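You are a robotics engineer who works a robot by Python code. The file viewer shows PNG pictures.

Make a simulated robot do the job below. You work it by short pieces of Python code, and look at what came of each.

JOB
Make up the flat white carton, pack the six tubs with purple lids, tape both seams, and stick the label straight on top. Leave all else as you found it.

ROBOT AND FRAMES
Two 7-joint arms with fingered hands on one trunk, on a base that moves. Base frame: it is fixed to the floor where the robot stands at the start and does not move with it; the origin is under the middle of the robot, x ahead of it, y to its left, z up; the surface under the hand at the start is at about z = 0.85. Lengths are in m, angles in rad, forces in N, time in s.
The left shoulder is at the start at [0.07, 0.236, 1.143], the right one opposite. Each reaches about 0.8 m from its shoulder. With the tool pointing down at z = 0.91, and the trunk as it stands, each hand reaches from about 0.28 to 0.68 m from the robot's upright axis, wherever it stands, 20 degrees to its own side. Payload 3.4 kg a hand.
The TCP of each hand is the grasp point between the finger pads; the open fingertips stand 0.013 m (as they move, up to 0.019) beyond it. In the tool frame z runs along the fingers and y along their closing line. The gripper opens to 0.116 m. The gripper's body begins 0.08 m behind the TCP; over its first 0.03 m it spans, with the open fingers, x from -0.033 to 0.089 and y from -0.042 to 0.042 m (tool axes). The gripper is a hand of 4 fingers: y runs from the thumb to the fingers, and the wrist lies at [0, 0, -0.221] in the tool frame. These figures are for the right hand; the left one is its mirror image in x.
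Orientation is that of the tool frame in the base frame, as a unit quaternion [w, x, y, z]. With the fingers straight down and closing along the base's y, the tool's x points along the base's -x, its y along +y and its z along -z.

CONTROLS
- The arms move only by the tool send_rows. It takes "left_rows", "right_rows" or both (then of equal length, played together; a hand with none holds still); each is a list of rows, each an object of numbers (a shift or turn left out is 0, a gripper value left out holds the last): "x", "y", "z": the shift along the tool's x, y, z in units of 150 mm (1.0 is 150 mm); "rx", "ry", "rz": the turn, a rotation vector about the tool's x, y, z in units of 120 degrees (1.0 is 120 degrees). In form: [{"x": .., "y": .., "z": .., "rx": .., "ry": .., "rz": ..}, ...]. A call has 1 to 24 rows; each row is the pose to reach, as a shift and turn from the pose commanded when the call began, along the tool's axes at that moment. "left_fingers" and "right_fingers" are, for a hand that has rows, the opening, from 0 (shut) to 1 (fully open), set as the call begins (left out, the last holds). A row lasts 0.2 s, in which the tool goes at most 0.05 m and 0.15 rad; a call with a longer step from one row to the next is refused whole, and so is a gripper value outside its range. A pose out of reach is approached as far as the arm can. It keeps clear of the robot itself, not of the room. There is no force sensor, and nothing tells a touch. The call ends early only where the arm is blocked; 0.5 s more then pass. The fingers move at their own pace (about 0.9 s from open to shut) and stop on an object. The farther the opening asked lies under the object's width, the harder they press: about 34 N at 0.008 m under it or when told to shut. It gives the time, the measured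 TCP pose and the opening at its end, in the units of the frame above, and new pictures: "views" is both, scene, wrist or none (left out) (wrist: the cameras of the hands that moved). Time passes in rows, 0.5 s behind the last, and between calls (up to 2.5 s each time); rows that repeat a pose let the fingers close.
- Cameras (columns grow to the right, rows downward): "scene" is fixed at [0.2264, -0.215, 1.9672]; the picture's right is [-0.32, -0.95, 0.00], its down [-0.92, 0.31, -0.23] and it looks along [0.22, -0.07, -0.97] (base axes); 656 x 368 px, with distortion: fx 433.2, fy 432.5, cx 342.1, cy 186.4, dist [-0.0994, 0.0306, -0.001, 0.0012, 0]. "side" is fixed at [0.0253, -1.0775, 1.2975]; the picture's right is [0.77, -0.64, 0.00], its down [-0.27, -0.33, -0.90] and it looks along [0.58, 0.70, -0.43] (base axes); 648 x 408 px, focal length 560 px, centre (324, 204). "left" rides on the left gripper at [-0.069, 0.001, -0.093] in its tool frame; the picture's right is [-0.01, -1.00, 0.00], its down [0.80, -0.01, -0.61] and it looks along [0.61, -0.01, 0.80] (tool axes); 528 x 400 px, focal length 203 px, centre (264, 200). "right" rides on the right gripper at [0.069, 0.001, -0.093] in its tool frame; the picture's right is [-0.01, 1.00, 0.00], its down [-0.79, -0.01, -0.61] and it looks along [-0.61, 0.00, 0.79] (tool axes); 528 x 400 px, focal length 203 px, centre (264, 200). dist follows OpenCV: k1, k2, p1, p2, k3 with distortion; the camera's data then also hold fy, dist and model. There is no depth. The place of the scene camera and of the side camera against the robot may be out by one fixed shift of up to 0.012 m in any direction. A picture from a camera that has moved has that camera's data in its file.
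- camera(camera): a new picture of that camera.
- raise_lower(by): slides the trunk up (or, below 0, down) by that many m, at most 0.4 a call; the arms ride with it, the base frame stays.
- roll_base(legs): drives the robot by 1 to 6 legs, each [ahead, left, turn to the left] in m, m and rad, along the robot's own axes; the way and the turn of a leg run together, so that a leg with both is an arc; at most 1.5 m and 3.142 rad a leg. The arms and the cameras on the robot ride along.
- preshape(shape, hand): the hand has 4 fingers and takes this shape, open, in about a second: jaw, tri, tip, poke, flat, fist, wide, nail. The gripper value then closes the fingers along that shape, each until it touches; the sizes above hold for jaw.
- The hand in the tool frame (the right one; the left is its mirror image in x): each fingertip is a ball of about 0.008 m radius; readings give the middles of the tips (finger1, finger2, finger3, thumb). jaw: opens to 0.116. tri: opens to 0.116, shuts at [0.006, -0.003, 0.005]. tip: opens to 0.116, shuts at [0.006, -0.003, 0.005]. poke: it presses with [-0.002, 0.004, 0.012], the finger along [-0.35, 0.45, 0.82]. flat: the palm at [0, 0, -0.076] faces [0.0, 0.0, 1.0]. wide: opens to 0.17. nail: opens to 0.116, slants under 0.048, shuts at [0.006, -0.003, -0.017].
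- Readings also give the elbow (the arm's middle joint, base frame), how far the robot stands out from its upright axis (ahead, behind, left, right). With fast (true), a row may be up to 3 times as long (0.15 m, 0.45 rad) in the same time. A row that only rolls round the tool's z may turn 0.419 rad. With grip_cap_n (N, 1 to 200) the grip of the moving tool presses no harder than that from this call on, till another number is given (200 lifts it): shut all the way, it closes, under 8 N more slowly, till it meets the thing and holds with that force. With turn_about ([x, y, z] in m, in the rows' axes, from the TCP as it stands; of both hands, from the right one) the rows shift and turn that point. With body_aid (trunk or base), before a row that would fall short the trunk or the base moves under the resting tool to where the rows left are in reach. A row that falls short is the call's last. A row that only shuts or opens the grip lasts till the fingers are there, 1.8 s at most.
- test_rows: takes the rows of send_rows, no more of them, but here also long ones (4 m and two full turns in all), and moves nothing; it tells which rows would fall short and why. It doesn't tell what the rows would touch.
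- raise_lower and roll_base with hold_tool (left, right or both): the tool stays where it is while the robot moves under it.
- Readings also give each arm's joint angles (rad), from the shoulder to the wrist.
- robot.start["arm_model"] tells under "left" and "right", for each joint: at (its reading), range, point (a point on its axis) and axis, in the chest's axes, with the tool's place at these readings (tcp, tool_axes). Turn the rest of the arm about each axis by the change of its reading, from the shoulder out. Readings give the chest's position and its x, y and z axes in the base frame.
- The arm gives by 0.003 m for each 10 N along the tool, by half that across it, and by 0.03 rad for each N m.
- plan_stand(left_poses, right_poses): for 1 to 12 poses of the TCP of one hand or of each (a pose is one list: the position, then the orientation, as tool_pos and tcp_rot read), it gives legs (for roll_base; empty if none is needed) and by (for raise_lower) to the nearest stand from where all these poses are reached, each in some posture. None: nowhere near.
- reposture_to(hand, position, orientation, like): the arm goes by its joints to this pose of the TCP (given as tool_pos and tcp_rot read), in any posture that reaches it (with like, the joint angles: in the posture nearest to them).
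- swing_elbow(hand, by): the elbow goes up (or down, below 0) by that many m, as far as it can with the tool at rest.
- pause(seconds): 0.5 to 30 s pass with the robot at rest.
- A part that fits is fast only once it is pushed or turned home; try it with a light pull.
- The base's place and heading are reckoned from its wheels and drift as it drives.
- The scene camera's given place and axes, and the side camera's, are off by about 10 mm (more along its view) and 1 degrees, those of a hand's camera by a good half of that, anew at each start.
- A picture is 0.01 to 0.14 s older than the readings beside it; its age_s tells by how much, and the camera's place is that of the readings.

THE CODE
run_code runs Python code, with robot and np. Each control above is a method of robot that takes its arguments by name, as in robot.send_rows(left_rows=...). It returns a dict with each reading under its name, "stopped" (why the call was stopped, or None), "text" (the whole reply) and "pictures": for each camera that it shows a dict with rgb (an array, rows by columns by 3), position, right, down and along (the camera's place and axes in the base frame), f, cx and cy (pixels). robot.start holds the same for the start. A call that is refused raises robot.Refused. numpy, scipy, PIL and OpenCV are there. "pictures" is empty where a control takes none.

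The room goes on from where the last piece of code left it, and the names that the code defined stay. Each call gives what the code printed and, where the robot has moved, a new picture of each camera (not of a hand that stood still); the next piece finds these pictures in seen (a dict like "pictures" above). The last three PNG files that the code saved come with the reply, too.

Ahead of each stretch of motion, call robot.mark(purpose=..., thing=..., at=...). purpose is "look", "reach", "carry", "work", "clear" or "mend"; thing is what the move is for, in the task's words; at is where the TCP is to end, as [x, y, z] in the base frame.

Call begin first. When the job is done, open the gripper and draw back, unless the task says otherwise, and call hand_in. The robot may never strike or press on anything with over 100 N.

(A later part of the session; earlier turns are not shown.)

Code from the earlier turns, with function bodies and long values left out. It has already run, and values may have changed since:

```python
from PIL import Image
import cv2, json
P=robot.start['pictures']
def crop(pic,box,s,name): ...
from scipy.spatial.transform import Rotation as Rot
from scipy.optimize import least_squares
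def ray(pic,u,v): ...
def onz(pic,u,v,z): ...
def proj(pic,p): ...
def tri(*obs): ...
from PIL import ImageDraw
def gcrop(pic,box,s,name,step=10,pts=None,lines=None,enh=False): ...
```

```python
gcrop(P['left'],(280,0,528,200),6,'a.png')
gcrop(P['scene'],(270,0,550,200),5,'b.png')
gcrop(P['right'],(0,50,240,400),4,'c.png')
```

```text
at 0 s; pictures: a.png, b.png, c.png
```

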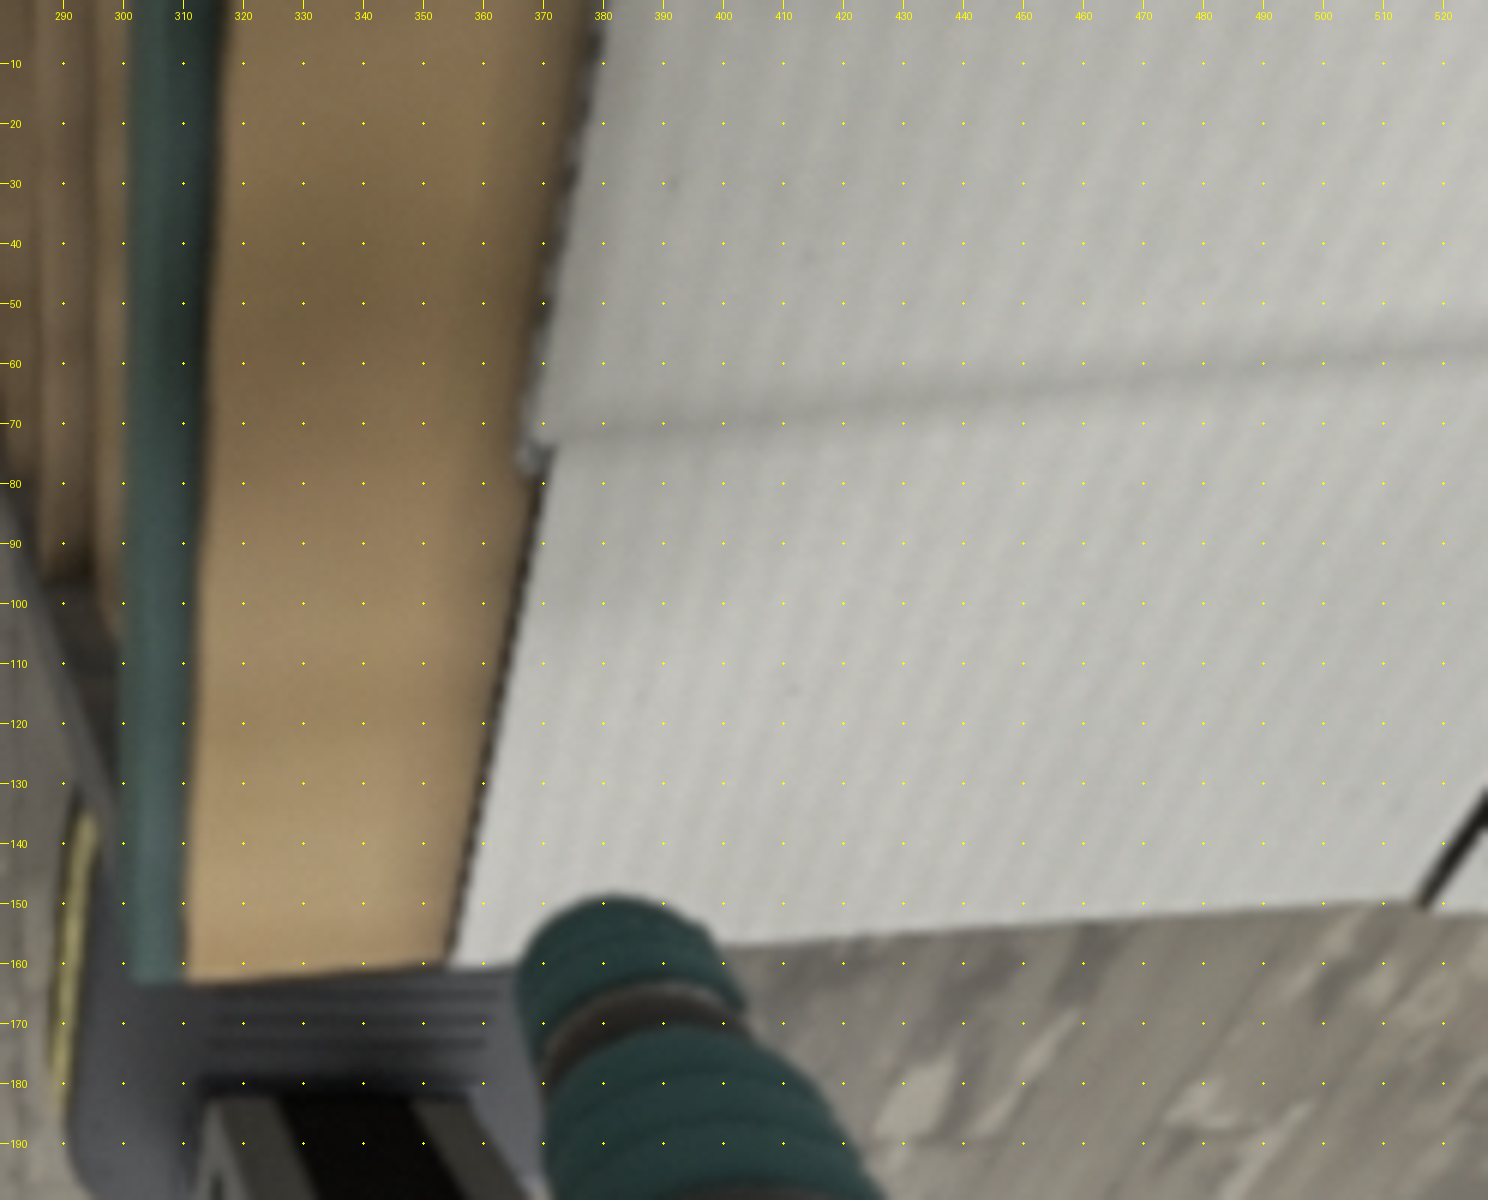

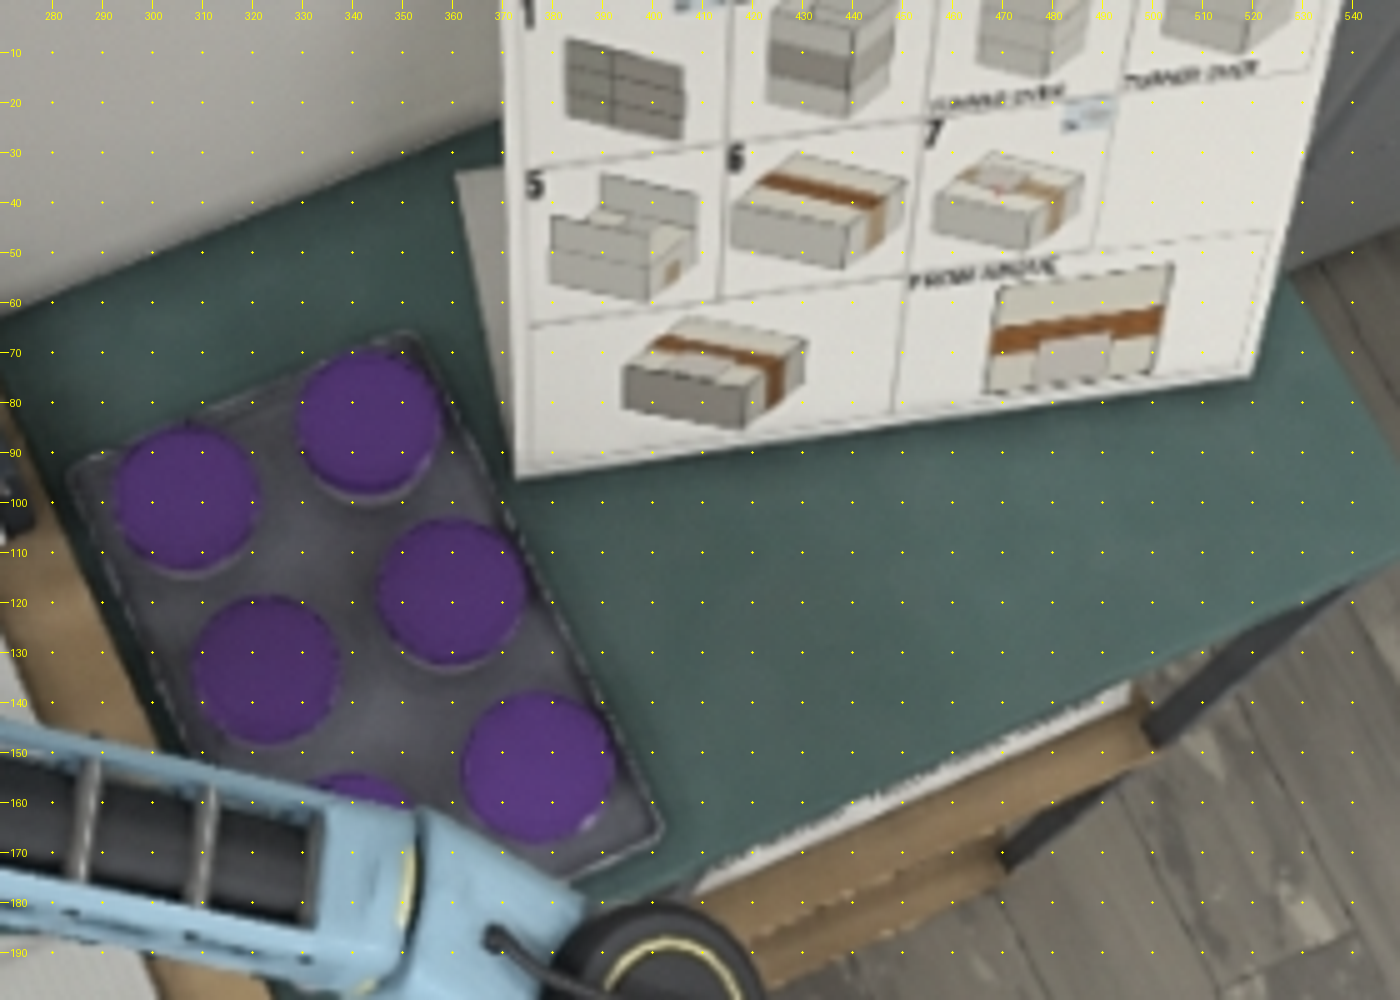

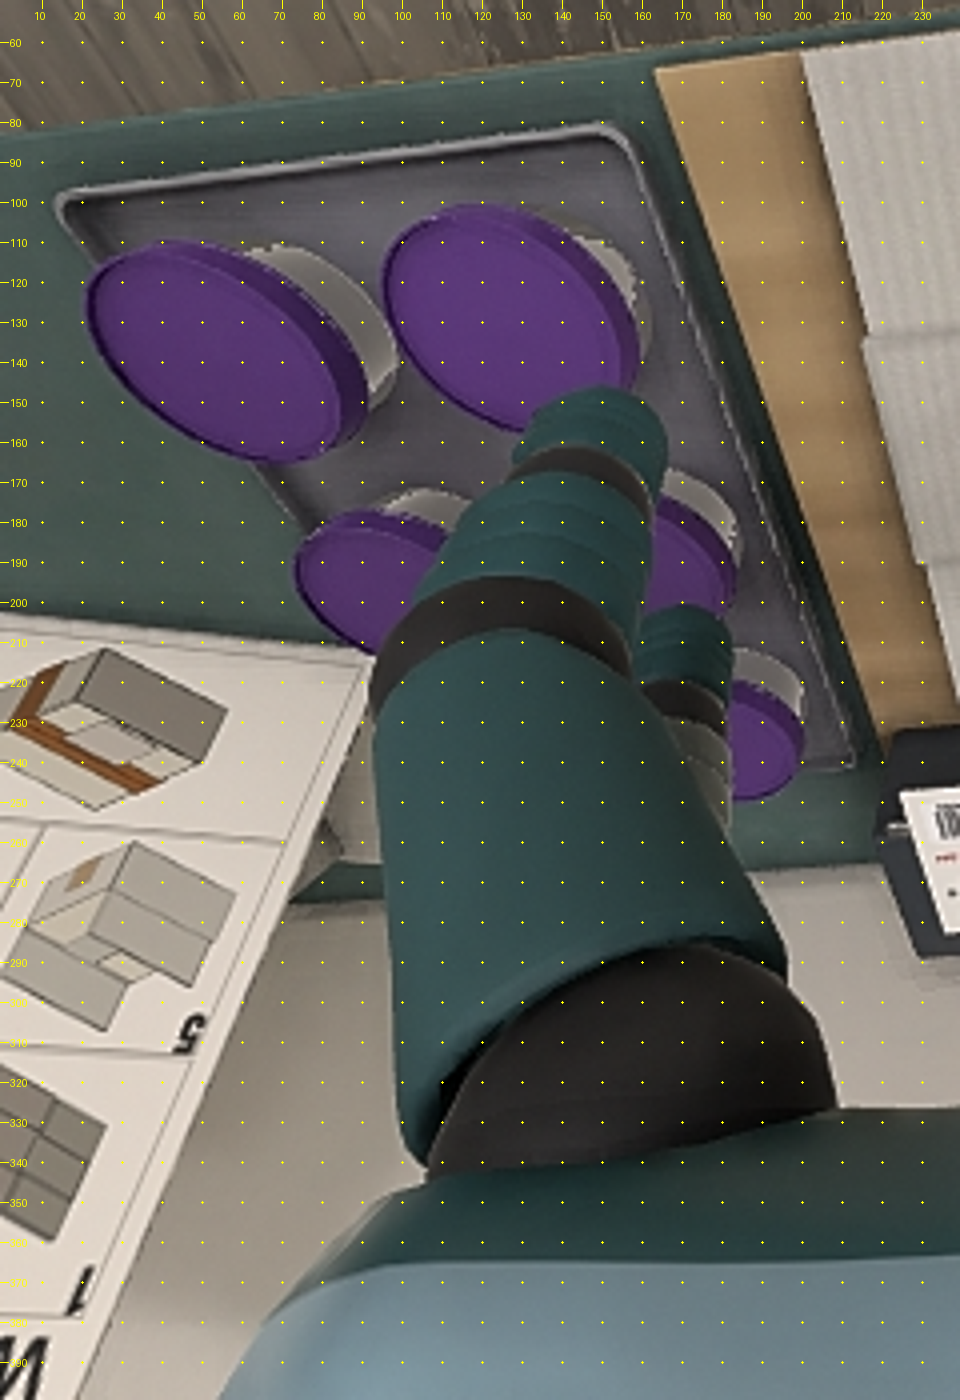

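```python
def q2R(q): return Rot.from_quat([q[1],q[2],q[3],q[0]]).as_matrix()
def R2q(R):
    q=Rot.from_matrix(R).as_quat(); return [float(q[3]),float(q[0]),float(q[1]),float(q[2])]
CAL={k:np.zeros(6) for k in ['scene','side','left','right']}
def cal(pic,name,c=None):
    c=CAL[name] if c is None else c
    A=np.stack([pic['right'],pic['down'],pic['along']],1)
    U,_,Vt=np.linalg.svd(A);A=U@Vt
    q=dict(pic); q['position']=np.array(pic['position'])+A@c[:3]
    A2=A@Rot.from_rotvec(c[3:]).as_matrix()
    q['right'],q['down'],q['along']=A2[:,0],A2[:,1],A2[:,2]
    return q
OBS={} # name -> list of (cam,pic,u,v)
def add(name,pics,**kw):
    OBS.setdefault(name,[])
    for c,uv in kw.items(): OBS[name].append((c,pics[c],uv[0],uv[1]))
add('NR',P,scene=(307.2,213.3),side=(172.5,195.3),right=(200,62.5))
add('FR',P,scene=(265.5,117),side=(289,158.3),right=(239.5,226.3))
add('FL',P,scene=(114.8,183.3),side=(177,117.5))
add('NL',P,scene=(148.8,282.3),side=(73.7,140.6),left=(354.3,160.5))
add('sni',P,scene=(199.5,221.5),side=(146,148.5),right=(393.3,115.3))
add('sfi',P,scene=(186.5,186.3),side=(185,139),right=(376.5,177))
add('sno',P,scene=(212.3,254),side=(107.5,158),right=(413,38.5),left=(516,151))
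add('sfo',P,scene=(175.5,155.5),side=(216.5,130.5))
add('bNR',P,scene=(326.5,205.7),side=(189.5,212.5),right=(163,66.7))
add('bNL',P,scene=(131,291.5),side=(63,138.7),left=(310.7,163))
add('wLN',P,scene=(135.3,248.5),left=(368,72.5),right=(520,102.5),side=(110,132))
add('wLF',P,scene=(124,215.3),right=(484,162.5),side=(144,124.5))
add('wRN',P,right=(215,134.5),side=(213.5,182.7))
add('wRF',P,right=(228.5,190),side=(257,169.5))
add('lNL',P,scene=(242,119.8),side=(268.7,125.8),right=(266.3,243.7))
add('lNR',P,scene=(270.5,107.8),side=(292.3,134.3),right=(224.3,247.5))
add('lFR',P,scene=(254,70.3),side=(330.3,122),right=(235.7,283))
add('lFL',P,scene=(226.2,81.7),side=(307,114.5),right=(271.5,280.3))
add('roller',P,scene=(216.7,124.5),side=(257.2,124.8),right=(302,241.5))
add('hub',P,scene=(170.7,120.8),side=(249,109.5),right=(353,257.5))
add('cardL',P,scene=(372.7,95.3),side=(378,219))
add('cardR',P,scene=(520,74.5),side=(583,361))
KNOWN=[] # (cam,pic,u,v,point,sigma px)
def bundle(verbose=True):
    names=list(OBS); cams=list(CAL)
    x0=np.concatenate([CAL[c] for c in cams]+[tri(*[(cal(p,c),u,v) for c,p,u,v in OBS[n]])[0] for n in names])
    def res(x):
        r=[]
        C={c:x[6*i:6*i+6] for i,c in enumerate(cams)}
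        for c in cams:
            s=1 if c in('scene','side') else 0.5
            r+=list(C[c]/(np.array([.008,.008,.012,.012,.012,.012])*s))
        cache={}
        def g(c,p):
            if id(p) not in cache: cache[id(p)]=cal(p,c,C[c])
            return cache[id(p)]
        for i,n in enumerate(names):
            X=x[24+3*i:27+3*i]
            for c,p,u,v in OBS[n]: r+=list((proj(g(c,p),X)[0]-[u,v])/0.5)
        for c,p,u,v,X,s in KNOWN: r+=list((proj(g(c,p),X)[0]-[u,v])/s)
        return np.array(r)
    s=least_squares(res,x0,loss='soft_l1',x_scale=0.01)
    for i,c in enumerate(cams): CAL[c]=s.x[6*i:6*i+6]
    PT={n:s.x[24+3*i:27+3*i] for i,n in enumerate(names)}
    if verbose:
        print('rms',np.sqrt(np.mean(s.fun[24:]**2)))
        for c in cams: print(c,CAL[c])
        for n in names: print(n,PT[n])
    return PT
PT=bundle()
st=robot.start
def tips(st,h):
    return np.array(st[h+'_tool_pos'])+np.array(st[h+'_fingertips'])@q2R(st[h+'_tcp_rot']).T
gcrop(P['right'],(100,120,450,260),4,'a.png',pts=tips(st,'right'))
gcrop(P['left'],(100,120,450,260),4,'b.png',pts=tips(st,'left'))
gcrop(P['scene'],(0,170,270,310),5,'c.png',pts=np.vstack([tips(st,'left'),tips(st,'right')]))
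print(proj(P['side'],tips(st,'right')))
```

```text
rms 0.5144235086595419
scene [ 0.0013  0.0088  0.0138 -0.0161  0.0081 -0.004 ]
side [-0.0003 -0.0016 -0.005  -0.004   0.0084 -0.0209]
left [-0.0007 -0.0012  0.0002  0.0006 -0.0015 -0.0007]
right [-0.0007  0.0015 -0.0019  0.0019  0.0056  0.001 ]
NR [ 0.4084 -0.1934  0.8682]
FR [ 0.6919 -0.1664  0.8683]
FL [0.6454 0.2682 0.8599]
NL [0.3683 0.2399 0.8589]
sni [0.4738 0.0732 0.8665]
sfi [0.5752 0.0826 0.8663]
sno [0.3861 0.0631 0.867 ]
sfo [0.6633 0.091  0.8678]
bNR [ 0.4136 -0.2469  0.853 ]
bNL [0.3606 0.2911 0.8518]
wLN [0.4595 0.2529 0.8593]
wLF [0.5536 0.2628 0.859 ]
wRN [ 0.4978 -0.1878  0.8689]
wRF [ 0.6011 -0.1793  0.8679]
lNL [ 0.6778 -0.1111  0.9287]
lNR [ 0.685  -0.188   0.9298]
lFR [ 0.7975 -0.1767  0.9332]
lFL [ 0.7914 -0.0999  0.9318]
roller [ 0.6936 -0.0424  0.9105]
hub [0.7425 0.0686 0.9118]
cardL [ 0.6689 -0.4635  0.8498]
cardR [ 0.5986 -0.8815  0.8532]
[[144.821   71.4745]
 [163.3862  68.4242]
 [196.4018  80.766 ]
 [176.8788  84.3534]]
at 0 s; pictures: a.png, b.png, c.png
```

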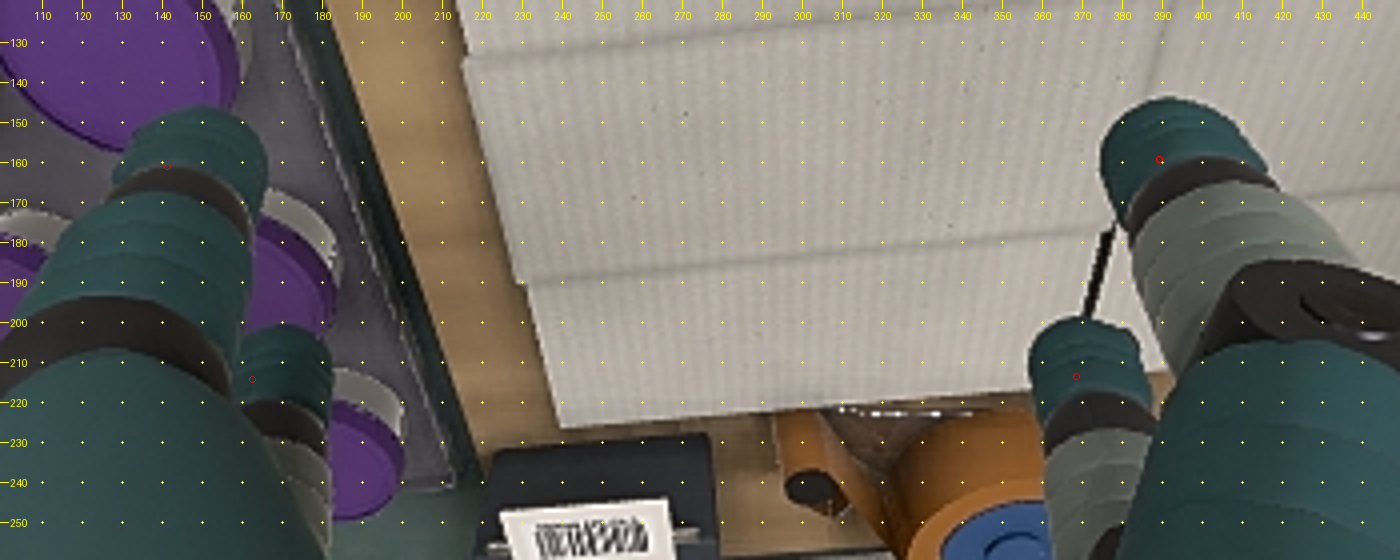

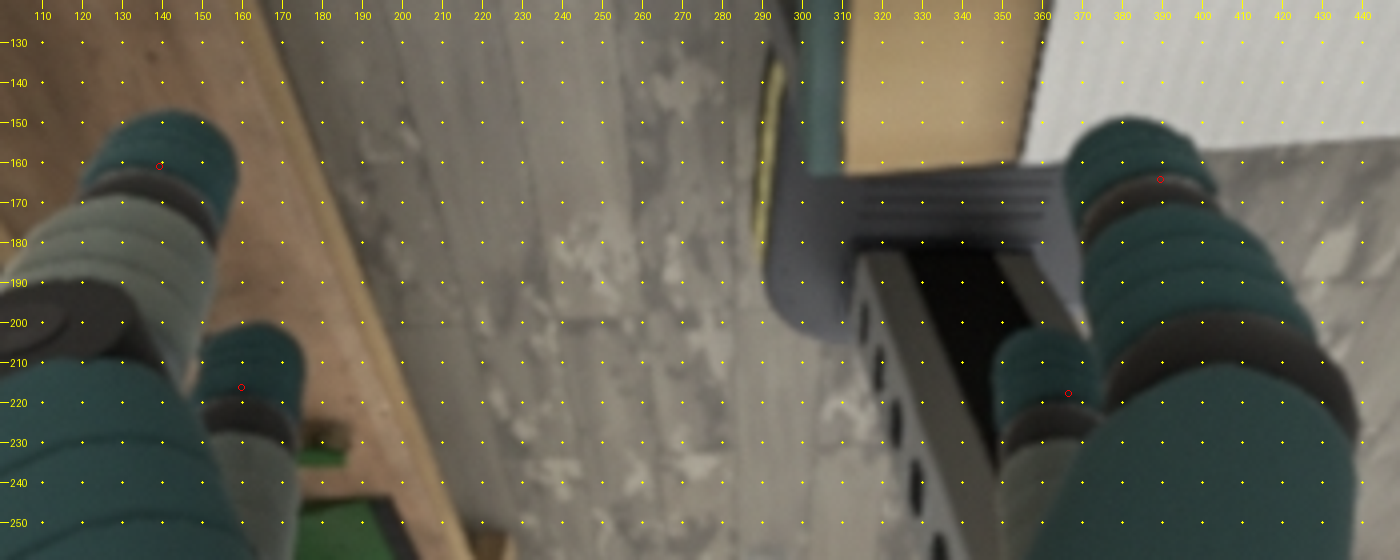

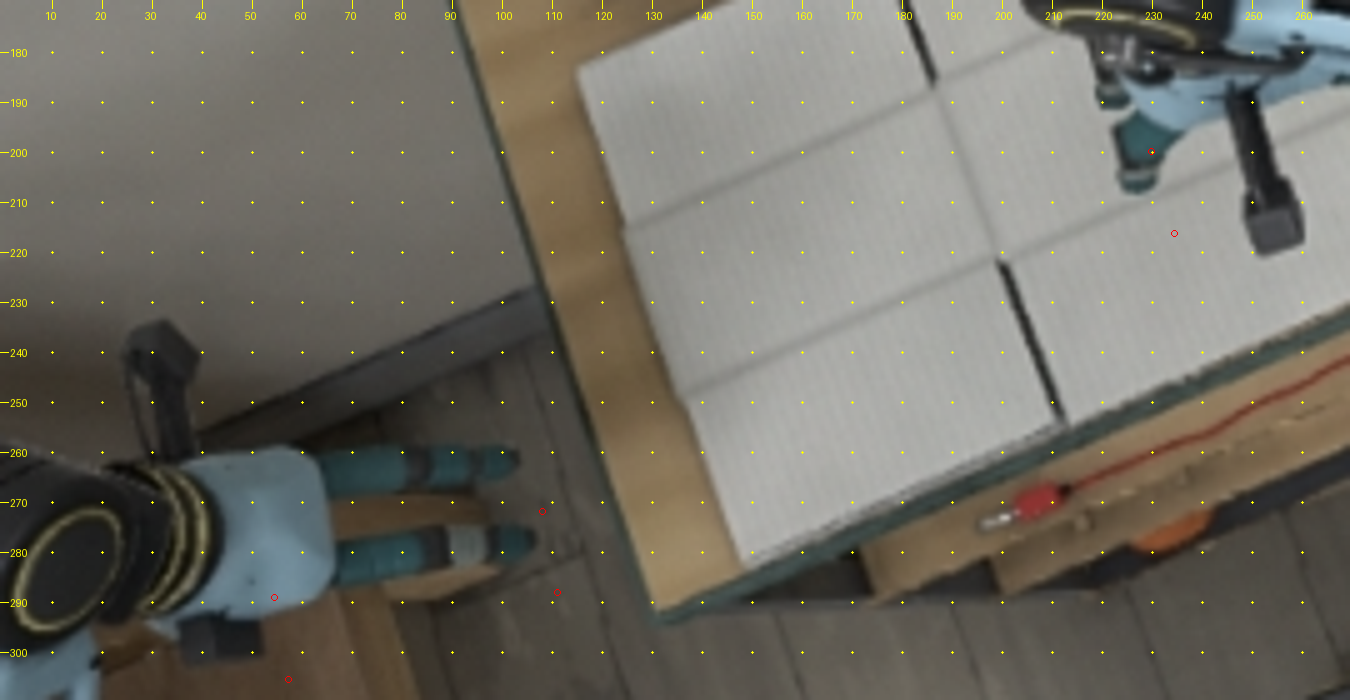

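```python
tl,tr=tips(st,'left'),tips(st,'right')
print(tl,tr)
KNOWN+= [('scene',P['scene'],100.3,261.8,tl[3],0.8),('scene',P['scene'],103.6,277.5,tl[2],0.8),
 ('side',P['side'],195.3,78.0,tr[2],0.8),
 ('right',P['right'],270,160.5,(tr[0]+tr[3])/2,1.5),('right',P['right'],269.3,211.8,(tr[1]+tr[2])/2,1.5),
 ('left',P['left'],262.2,163.7,(tl[0]+tl[3])/2,1.5),('left',P['left'],261.5,212.7,(tl[1]+tl[2])/2,1.5)]
PT=bundle()
C0={k:cal(P[k],k) for k in P}
gcrop(C0['side'],(130,40,230,100),12,'a.png',pts=tr)
gcrop(C0['side'],(190,140,400,270),7,'b.png')
```

```text
[[0.4291 0.4156 0.9889]
 [0.3909 0.4157 0.9899]
 [0.3908 0.2835 0.9895]
 [0.4287 0.2831 0.989 ]] [[ 0.4407 -0.0482  1.0725]
 [ 0.4781 -0.0481  1.0733]
 [ 0.4781 -0.18    1.0729]
 [ 0.4409 -0.18    1.0721]]
rms 0.534367060824805
scene [ 0.003   0.0076  0.0097 -0.018   0.0093 -0.0014]
side [-0.002  -0.0009 -0.0098 -0.0028  0.0101 -0.0197]
left [ 0.0018  0.0007 -0.0019 -0.002  -0.0038  0.0002]
right [-0.0035  0.0012 -0.0052  0.0005  0.0058  0.0038]
NR [ 0.4063 -0.1956  0.8706]
FR [ 0.69   -0.1693  0.8709]
FL [0.6443 0.2655 0.8631]
NL [0.3673 0.238  0.862 ]
sni [0.4724 0.0709 0.8692]
sfi [0.5739 0.0802 0.8692]
sno [0.3846 0.061  0.8697]
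sfo [0.662  0.0882 0.8708]
bNR [ 0.4114 -0.2491  0.8553]
bNL [0.3596 0.2892 0.8549]
wLN [0.4585 0.2508 0.8623]
wLF [0.5526 0.2605 0.8621]
wRN [ 0.4958 -0.1902  0.8714]
wRF [ 0.5991 -0.182   0.8705]
lNL [ 0.676  -0.114   0.9313]
lNR [ 0.6831 -0.191   0.9324]
lFR [ 0.7955 -0.1799  0.9359]
lFL [ 0.7896 -0.1031  0.9346]
roller [ 0.692  -0.0453  0.9133]
hub [0.7411 0.0656 0.9148]
cardL [ 0.6662 -0.4667  0.8522]
cardR [ 0.5945 -0.8848  0.8555]
at 0 s; pictures: a.png, b.png
```

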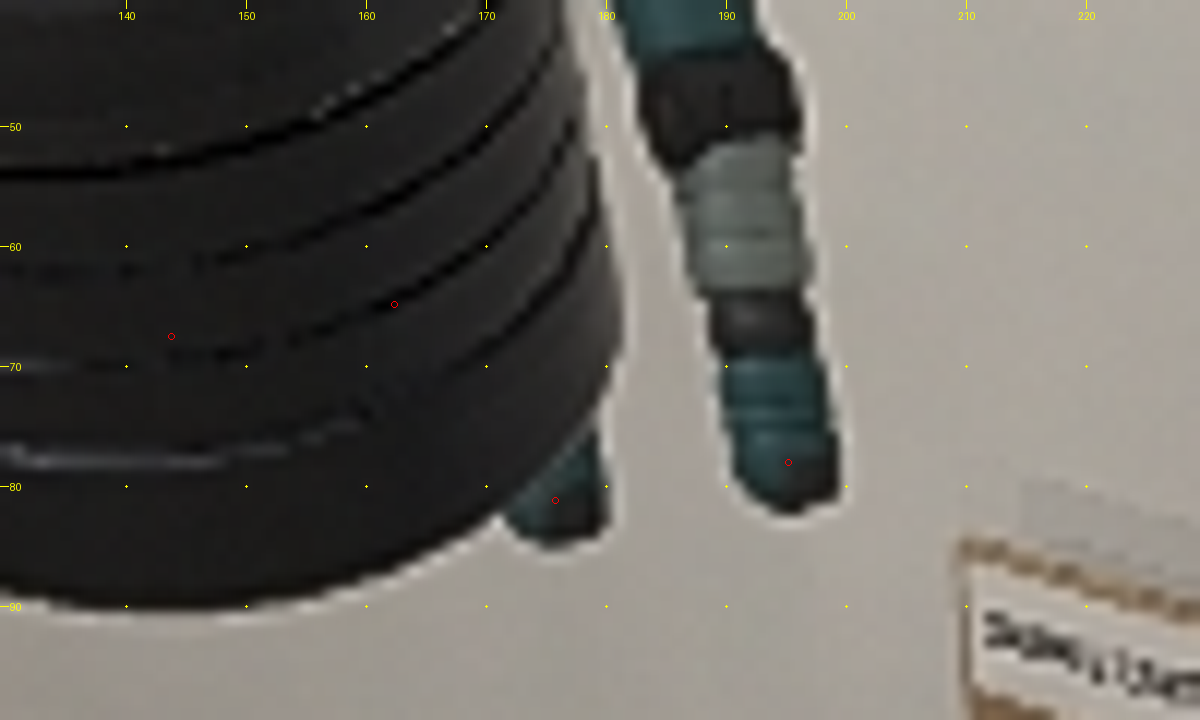

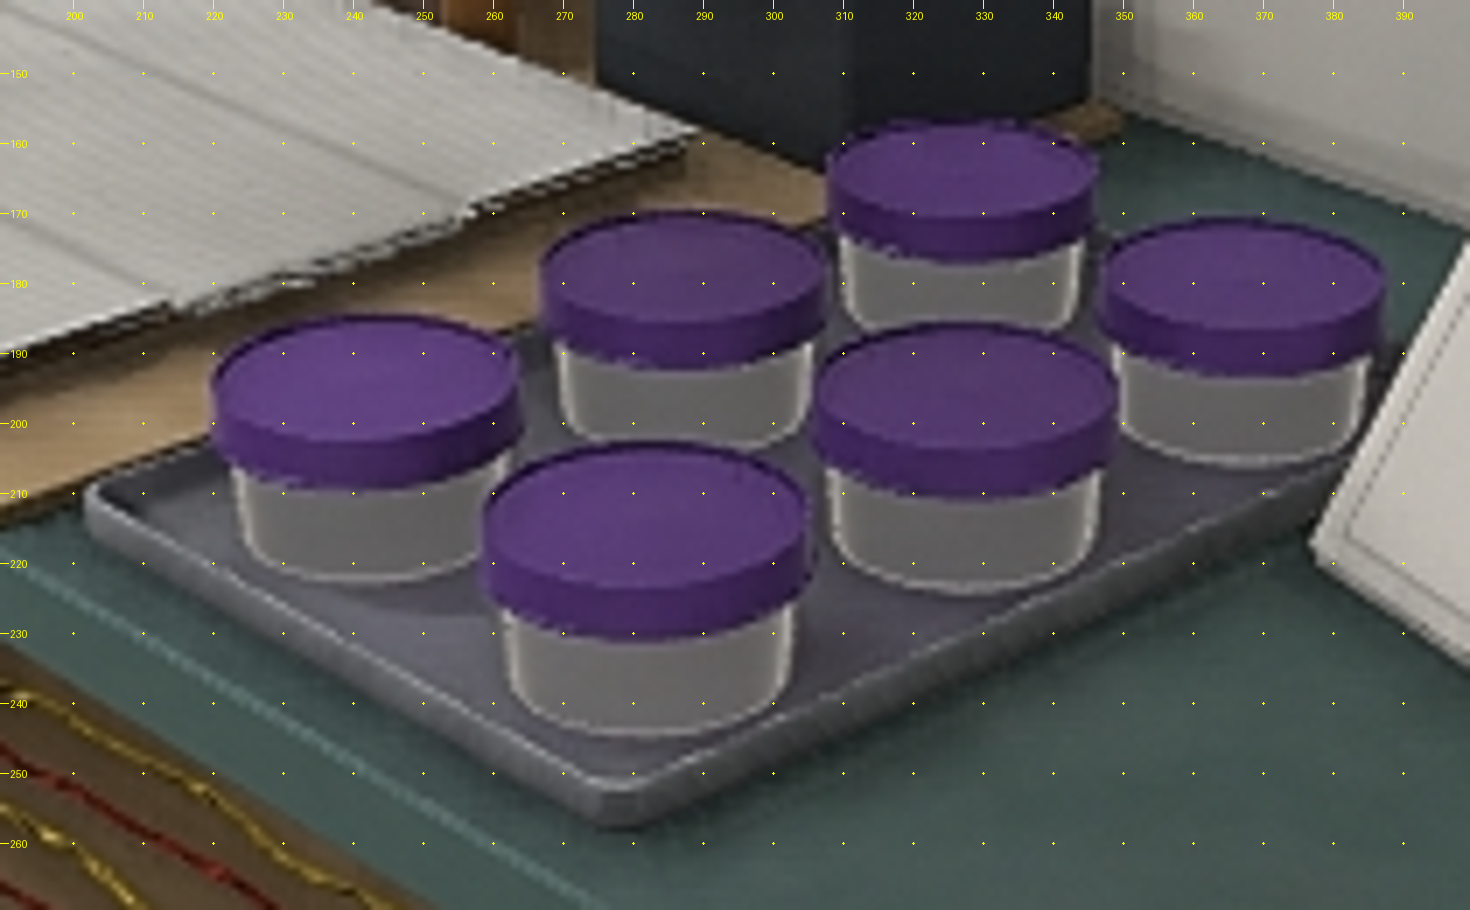

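```python
sc,sd,rc=C0['scene'],C0['side'],C0['right']
tubs={'A3':((306.5,99),(327,163.5)),'B3':((343.5,83),(367,178.5)),'A2':((322.5,133.3),(287,177.5)),'B2':((360,117.7),(327.5,194.5)),'B1':((377.3,153),(281.5,213))}
for k,(a,b) in tubs.items(): print(k,tri((sc,*a),(sd,*b)))
print('A1',onz(sd,241.7,193.5,0.898))
# tub diameter/height
p=tri((sc,377.3,153),(sd,281.5,213))[0]; d=(p-sd['position'])@sd['along']; print('diam',46.7*d/560.5, 'body',41.5*d/560.5)
ang=np.arctan2(*(PT['bNL']-PT['bNR'])[[0,1]]); print('board angle',np.degrees(ang))
TH=-ang
ex=np.array([np.cos(TH),np.sin(TH),0]); ey=np.array([-np.sin(TH),np.cos(TH),0]); ez=np.array([0,0,1.])
B=np.stack([ex,ey,ez],1)
def toB(p): return np.array(p)@B
def W(a,b=None,c=None):
    if b is None: return B@np.array(a,float)
    return B@np.array([a,b,c],float)
for n in PT: print(n,toB(PT[n]))
for n,uv,z in [('boardFR',(266,70),.855),('boardFL',(84,148),.855),('benchFarEdge',(300,49),.85),('benchNear',(450,150),.85),('benchRcorner',(555,107),.85),('trayFL',(283,93),.86),('trayFR',(352,65.5),.86),('trayNR',(402.5,166),.86),
  ('dispFL',(216,76.5),.93),('dispFR',(258,59.5),.93),('hEnd',(109,161),.905),('hTop',(153,141),.905),('sign1',(72,138),.93),('sign2',(117,119),.93)]:
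    print(n,toB(onz(sc,*uv,z)))
print('handle end',tri((sc,109.5,160.5),(sd,197,102)))
for k,(a,b) in tubs.items(): print(k,toB(tri((sc,*a),(sd,*b))[0]))
```

```text
A3 (array([ 0.6949, -0.288 ,  0.8944]), [0.0015, 0.0015])
B3 (array([ 0.7054, -0.3943,  0.896 ]), [0.0, 0.0])
A2 (array([ 0.5897, -0.298 ,  0.8943]), [0.0007, 0.0007])
B2 (array([ 0.5995, -0.4041,  0.8952]), [0.001, 0.001])
B1 (array([ 0.4941, -0.4141,  0.8949]), [0.0002, 0.0002])
A1 [ 0.4802 -0.3159  0.898 ]
diam 0.07610742350839642 body 0.0676329352376542
board angle -5.50012622818725
NR [ 0.3857 -0.2337  0.8706]
FR [ 0.6706 -0.2347  0.8709]
FL [0.6668 0.2025 0.8631]
NL [0.3884 0.2017 0.862 ]
sni [0.477  0.0253 0.8692]
sfi [0.5789 0.0248 0.8692]
sno [0.3887 0.0238 0.8697]
sfo [0.6674 0.0244 0.8708]
bNR [ 0.3856 -0.2874  0.8553]
bNL [0.3856 0.2534 0.8549]
wLN [0.4804 0.2057 0.8623]
wLF [0.575  0.2063 0.8621]
wRN [ 0.4752 -0.2369  0.8714]
wRF [ 0.5789 -0.2386  0.8705]
lNL [ 0.662  -0.1782  0.9313]
lNR [ 0.6616 -0.2556  0.9324]
lFR [ 0.7746 -0.2553  0.9359]
lFL [ 0.7761 -0.1783  0.9346]
roller [ 0.6844 -0.1114  0.9133]
hub [ 0.744  -0.0057  0.9148]
cardL [ 0.6184 -0.5284  0.8522]
cardR [ 0.507  -0.9377  0.8555]
boardFR [ 0.8072 -0.2875  0.855 ]
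boardFL [0.8026 0.2566 0.855 ]
benchFarEdge [ 0.8315 -0.4003  0.85  ]
benchNear [ 0.3909 -0.6516  0.85  ]
benchRcorner [ 0.3824 -0.9856  0.85  ]
trayFL [ 0.7205 -0.3043  0.86  ]
trayFR [ 0.7192 -0.5111  0.86  ]
trayNR [ 0.401  -0.5122  0.86  ]
dispFL [ 0.8031 -0.158   0.93  ]
dispFR [ 0.8029 -0.276   0.93  ]
hEnd [0.7128 0.1819 0.905 ]
hTop [0.7157 0.0574 0.905 ]
sign1 [0.8012 0.2453 0.93  ]
sign2 [0.8003 0.1193 0.93  ]
handle end (array([0.696 , 0.2499, 0.8999]), [0.0007, 0.0007])
A3 [ 0.6641 -0.3533  0.8944]
B3 [ 0.6643 -0.4601  0.896 ]
A2 [ 0.5584 -0.3532  0.8943]
B2 [ 0.558  -0.4597  0.8952]
B1 [ 0.4521 -0.4595  0.8949]
at 0 s; pictures: none, as the robot has not moved
```

```python
from scipy.spatial.transform import Slerp
AM=robot.start['arm_model']
def fk(h,q,chest=None,axes=None,full=False):
    m=AM[h]; R=np.eye(3); t=np.zeros(3); pts=[];axs=[]
    for i in range(7):
        a=np.array(m['axis'][i]); a=a/np.linalg.norm(a); p=np.array(m['point'][i])
        pts.append(R@p+t); axs.append(R@a)
        Ri=Rot.from_rotvec(a*(q[i]-m['at'][i])).as_matrix()
        t=R@(p-Ri@p)+t; R=R@Ri
    p=R@np.array(m['tcp'])+t; Rt=R@np.array(m['tool_axes']).T
    chest=np.array(S['chest position']) if chest is None else chest
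    A=np.array(S['chest axes']).T if axes is None else axes
    if full: return A@p+chest,A@Rt,np.array(pts)@A.T+chest,np.array(axs)@A.T
    return A@p+chest,A@Rt
S=robot.start
for h in('left','right'): print(fk(h,S[h+'_joint angles'],full=True))
for n,uv,z in [('basefront',(310,292),.25),('basefront',(310,292),.15),('baseFR',(350,303),.2),('baseFL',(247,322),.2)]:
    print(n,z,toB(onz(sc,*uv,z)))
lc=C0['left']
print('other table corner (z .9)',toB(onz(sd,113,102,0.9)),toB(onz(sd,113,102,0.85)))
for uv in [(78,290),(105,368),(94,268)]:
    print(uv,toB(onz(sc,*uv,0.25)),toB(onz(sc,*uv,0.0)))
gcrop(lc,(0,0,330,400),3,'a.png',step=20)
gcrop(sc,(0,220,420,368),3.5,'b.png',step=20)
gcrop(sd,(0,60,220,408),3.5,'c.png',step=20)
```

```text
(array([0.4074, 0.3488, 0.997 ]), array([[-1.    , -0.0009,  0.0019],
       [-0.0009,  1.    , -0.0003],
       [-0.0019, -0.0003, -1.    ]]), array([[0.0706, 0.1693, 1.1442],
       [0.0706, 0.2362, 1.1442],
       [0.0917, 0.3132, 1.1252],
       [0.1673, 0.4882, 1.0915],
       [0.256 , 0.459 , 1.1309],
       [0.407 , 0.3489, 1.2184],
       [0.407 , 0.349 , 1.1634]]), array([[-0.    , -1.    ,  0.    ],
       [ 0.6668,  0.0001,  0.7453],
       [-0.2575, -0.9384,  0.2305],
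       [ 0.3015, -0.3046, -0.9035],
       [-0.7319,  0.5333, -0.424 ],
       [-0.5886, -0.8085, -0.0009],
       [-0.0019,  0.0003,  1.    ]]))
(array([ 0.4583, -0.1151,  1.0801]), array([[-1.    ,  0.0008,  0.0017],
       [ 0.0007,  1.    , -0.0013],
       [-0.0017, -0.0013, -1.    ]]), array([[ 0.0706, -0.1691,  1.1442],
       [ 0.0706, -0.236 ,  1.1442],
       [ 0.1412, -0.2776,  1.1482],
       [ 0.3186, -0.3519,  1.17  ],
       [ 0.3806, -0.2847,  1.2136],
       [ 0.4579, -0.1147,  1.3015],
       [ 0.4581, -0.1149,  1.2465]]), array([[-0.    , -1.    ,  0.    ],
       [ 0.057 ,  0.    , -0.9984],
       [ 0.8609, -0.5064,  0.0492],
       [-0.2568, -0.349 ,  0.9013],
       [ 0.3751,  0.8234,  0.4257],
       [-0.9096,  0.4154, -0.002 ],
       [ 0.0017, -0.0013, -1.    ]]))
basefront 0.25 [ 0.2059 -0.1215  0.25  ]
basefront 0.15 [ 0.2063 -0.1147  0.15  ]
baseFR 0.2 [ 0.1025 -0.2452  0.2   ]
baseFL 0.2 [0.1992 0.1556 0.2   ]
other table corner (z .9) [0.5526 0.3226 0.9   ] [0.6319 0.4968 0.85  ]
(78, 290) [0.5779 0.7251 0.25  ] [0.6335 0.866  0.    ]
(105, 368) [0.2545 0.7184 0.25  ] [0.2627 0.8583 0.    ]
(94, 268) [0.6344 0.6363 0.25  ] [0.6982 0.7641 0.    ]
at 0 s; pictures: a.png, b.png, c.png
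```

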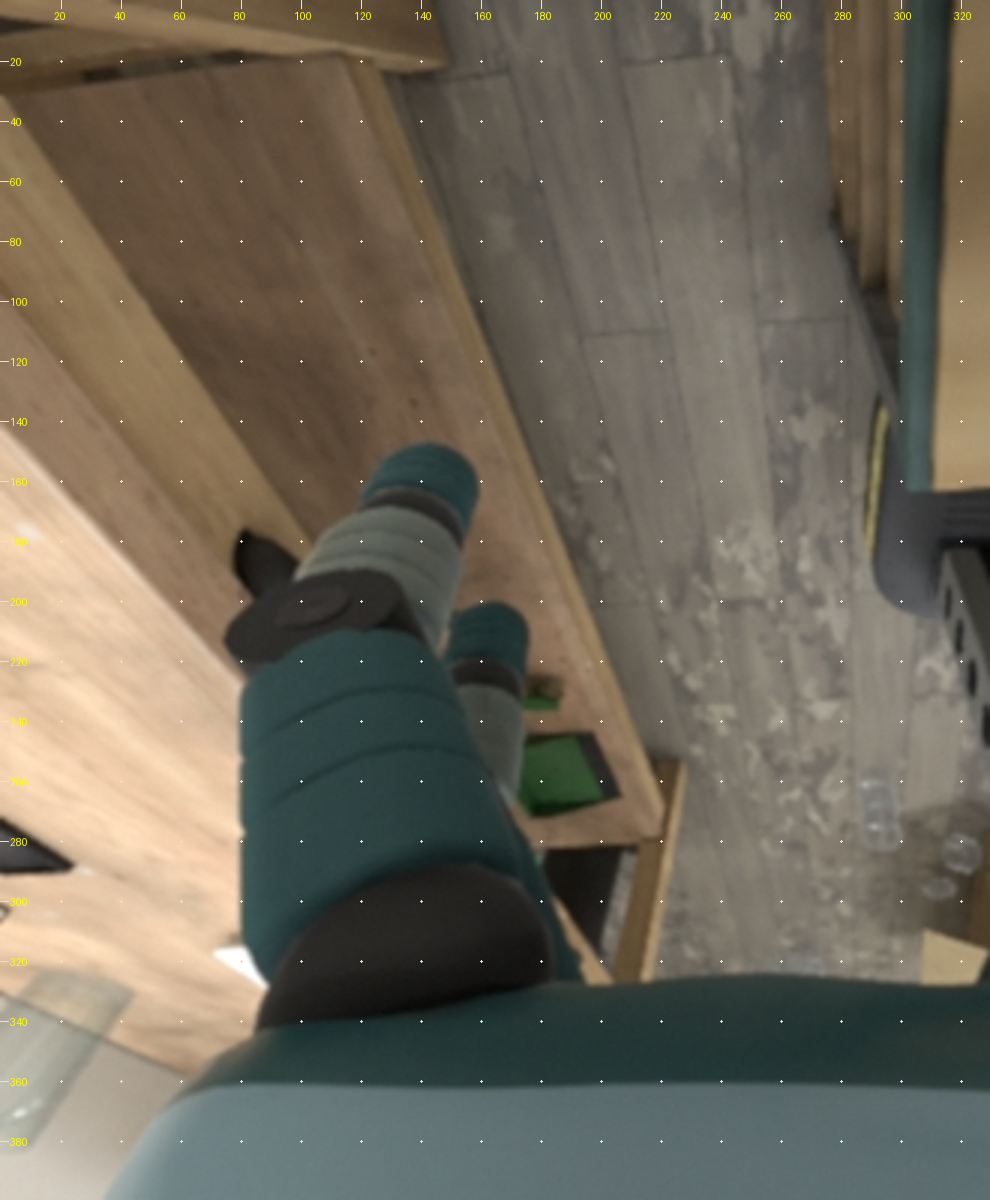

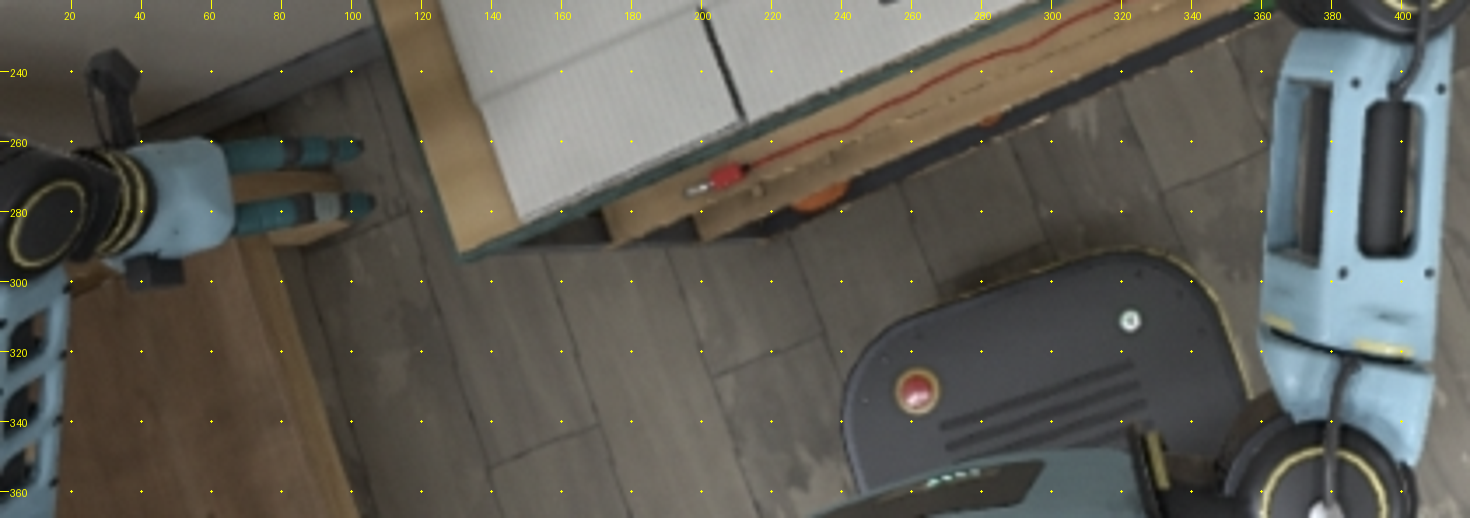

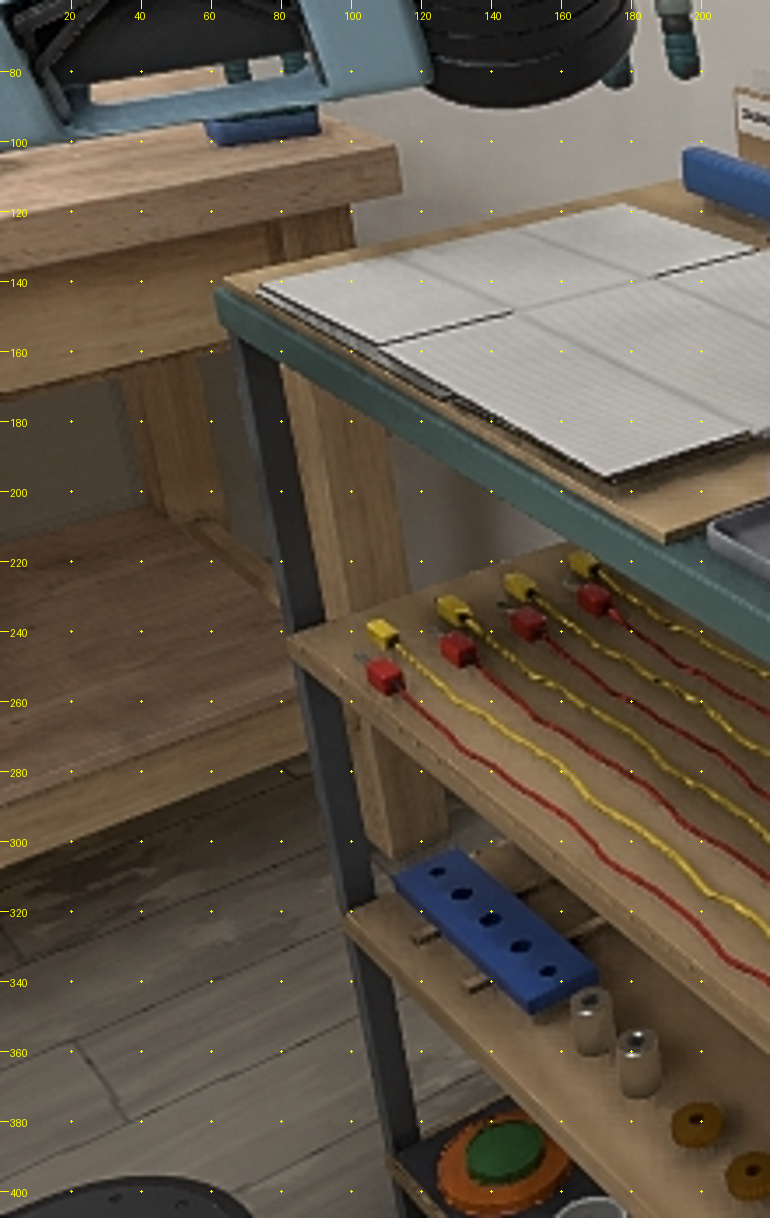

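```python
def nrm(v): v=np.array(v,float); return v/np.linalg.norm(v)
def ori(z,x):
    "tool frame from z and x directions given in the bench frame -> base frame"
    z=nrm(z); x=np.array(x,float); x=nrm(x-z*(x@z)); return B@np.stack([x,np.cross(z,x),z],1)
rad=np.radians
def ik(h,p,R,q0,chest,axes,iters=120,center=0.02):
    lo,hi=np.array(AM[h]['range']).T; q=np.array(q0,float); mid=(lo+hi)/2
    for it in range(iters):
        pp,RR,pts,axs=fk(h,q,chest,axes,True)
        e=np.concatenate([p-pp,0.3*Rot.from_matrix(R@RR.T).as_rotvec()])
        if np.linalg.norm(e)<2e-4 and it>4: break
        J=np.vstack([np.cross(axs,pp-pts).T,0.3*axs.T])
        w=np.ones(7)
        for k in range(2):
            Jw=J*w; Ji=Jw.T@np.linalg.inv(Jw@Jw.T+1e-4*np.eye(6))
            g=-center*((q-mid)/(hi-lo)*2)**5*4
            dq=w*(Ji@e)+w*((np.eye(7)-Ji@Jw)@g)
            w=np.where(((q>=hi-1e-6)&(dq>0))|((q<=lo+1e-6)&(dq<0)),0,w)
        q=np.clip(q+dq/max(1,np.abs(dq).max()/0.2),lo,hi)
    return q,np.linalg.norm(e),pts[3]
def simpath(h,poses,q0,chest,axes,show=True,n=8):
    q=np.array(q0,float); p0,R0=fk(h,q,chest,axes)
    for name,p,R in poses:
        sl=Slerp([0,1],Rot.from_matrix([R0,R])); worst=0
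        for s in np.linspace(0,1,n+1)[1:]:
            q,e,el=ik(h,p0+(p-p0)*s,sl(s).as_matrix(),q,chest,axes); worst=max(worst,e)
        if show: print(f'{h[0]} {name:10s} err {e:.3f} worst {worst:.3f} q',np.round(q,2),'elb',np.round(toB(el),2))
        p0,R0=p,R
    return q
def lean(h,lam,roll=0):
    "hand leaning outward by lam deg from vertical (pointing inward), x toward the robot, rolled about its z"
    s=1 if h=='right' else -1
    return ori((0,s*np.sin(rad(lam)),-np.cos(rad(lam))),(-1,0,0))@Rot.from_rotvec([0,0,rad(roll)]).as_matrix()
def Rb(deg): return Rot.from_rotvec(ey*rad(deg)).as_matrix()
def Ra(deg): return Rot.from_rotvec(ex*rad(deg)).as_matrix()
def Rz(deg): return Rot.from_rotvec(ez*rad(deg)).as_matrix()
ch=W(0.10,0.0,1.144)
R_=[('open0',W(.527,-.24,.868),lean('right',28)),('open45',W(.527,-.19,.985),lean('right',35)),('open90',W(.527,-.06,1.04),lean('right',35)),('open115',W(.527,.02,1.025),lean('right',35)),
 ('side',W(.527,-.06,.95),lean('right',90)),('lift',W(.527,-.09,1.03),Rb(45)@lean('right',90)),('stand',W(.527,-.1,1.0),Rb(90)@lean('right',90)),('flip',W(.527,-.1,1.0),Rb(180)@lean('right',90))]
L_=[('open0',W(.527,.215,.868),lean('left',55)),('side',W(.527,.21,.95),lean('left',90)),('lift',W(.527,.18,1.03),Rb(45)@lean('left',90)),('stand',W(.527,.17,1.0),Rb(90)@lean('left',90)),('flip',W(.527,.17,1.0),Rb(180)@lean('left',90))]
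simpath('right',R_,S['right_joint angles'],ch,B);simpath('left',L_,S['left_joint angles'],ch,B)
for roll in (180,):
  L_=[('mid',W(.527,.3,.95),lean('left',30,90)),('open0',W(.527,.215,.868),lean('left',55,roll)),('side',W(.527,.21,.95),lean('left',90,roll)),('lift',W(.527,.18,1.03),Rb(45)@lean('left',90,roll)),('stand',W(.527,.17,1.0),Rb(90)@lean('left',90,roll)),('flip',W(.527,.17,1.0),Rb(180)@lean('left',90,roll))]
  simpath('left',L_,S['left_joint angles'],ch,B)
```

```text
r open0      err 0.000 worst 0.000 q [ 1.21  1.29 -1.41  1.9  -1.29  1.17  2.06] elb [ 0.26 -0.49  1.11]
r open45     err 0.000 worst 0.000 q [ 1.37  1.25 -1.28  1.96 -1.11  1.3   2.23] elb [ 0.28 -0.49  1.13]
r open90     err 0.000 worst 0.000 q [ 1.61  0.9  -1.37  1.95 -1.16  1.24  2.62] elb [ 0.36 -0.43  1.16]
r open115    err 0.000 worst 0.000 q [ 1.74  0.66 -1.57  1.88 -1.19  1.06  2.74] elb [ 0.4  -0.38  1.18]
r side       err 0.000 worst 0.000 q [ 0.74  1.01 -1.16  1.77 -0.28  0.87  1.28] elb [ 0.29 -0.45  1.03]
r lift       err 0.000 worst 0.000 q [ 1.01  1.19 -1.28  1.89 -0.14  0.89  2.16] elb [ 0.28 -0.48  1.08]
r stand      err 0.000 worst 0.000 q [ 1.2   1.19 -1.58  1.84  0.    0.93  2.76] elb [ 0.29 -0.48  1.1 ]
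r flip       err 0.128 worst 0.128 q [ 1.86  0.96 -2.57  2.19  1.22  0.74  3.  ] elb [ 0.34 -0.45  1.17]
l open0      err 0.000 worst 0.000 q [ 0.38  1.15 -0.58  1.71  2.11 -1.22  1.7 ] elb [0.24 0.48 1.04]
l side       err 0.000 worst 0.000 q [ 0.15  0.84 -0.16  1.54  2.42 -1.48  1.58] elb [0.22 0.44 0.97]
l lift       err 0.000 worst 0.000 q [ 0.2   0.89 -0.11  1.76  2.44 -1.35  2.59] elb [0.23 0.45 0.98]
l stand      err 0.000 worst 0.000 q [ 0.47  1.19 -0.7   1.73  2.83 -1.18  3.  ] elb [0.24 0.48 1.05]
l flip       err 0.340 worst 0.340 q [-0.99  0.83 -0.28  2.51  2.86 -0.31  3.  ] elb [0.02 0.43 1.02]
l mid        err 0.000 worst 0.000 q [ 0.68  1.32 -0.57  1.82  1.89 -1.53  0.41] elb [0.24 0.5  1.1 ]
l open0      err 0.000 worst 0.000 q [ 0.31  1.09 -0.47  1.71  2.05 -1.27 -1.41] elb [0.23 0.47 1.02]
l side       err 0.000 worst 0.000 q [ 0.14  0.78 -0.09  1.54  2.35 -1.52 -1.52] elb [0.22 0.43 0.95]
l lift       err 0.000 worst 0.000 q [ 0.19  0.76 -0.01  1.76  2.32 -1.44 -0.47] elb [0.23 0.42 0.95]
l stand      err 0.000 worst 0.000 q [ 0.16  0.69 -0.02  1.73  2.26 -1.45  0.27] elb [0.23 0.41 0.94]
l flip       err 0.000 worst 0.000 q [ 0.16  0.78 -0.1   1.73  2.34 -1.39  1.78] elb [0.23 0.43 0.96]
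at 0 s; pictures: none, as the robot has not moved
```

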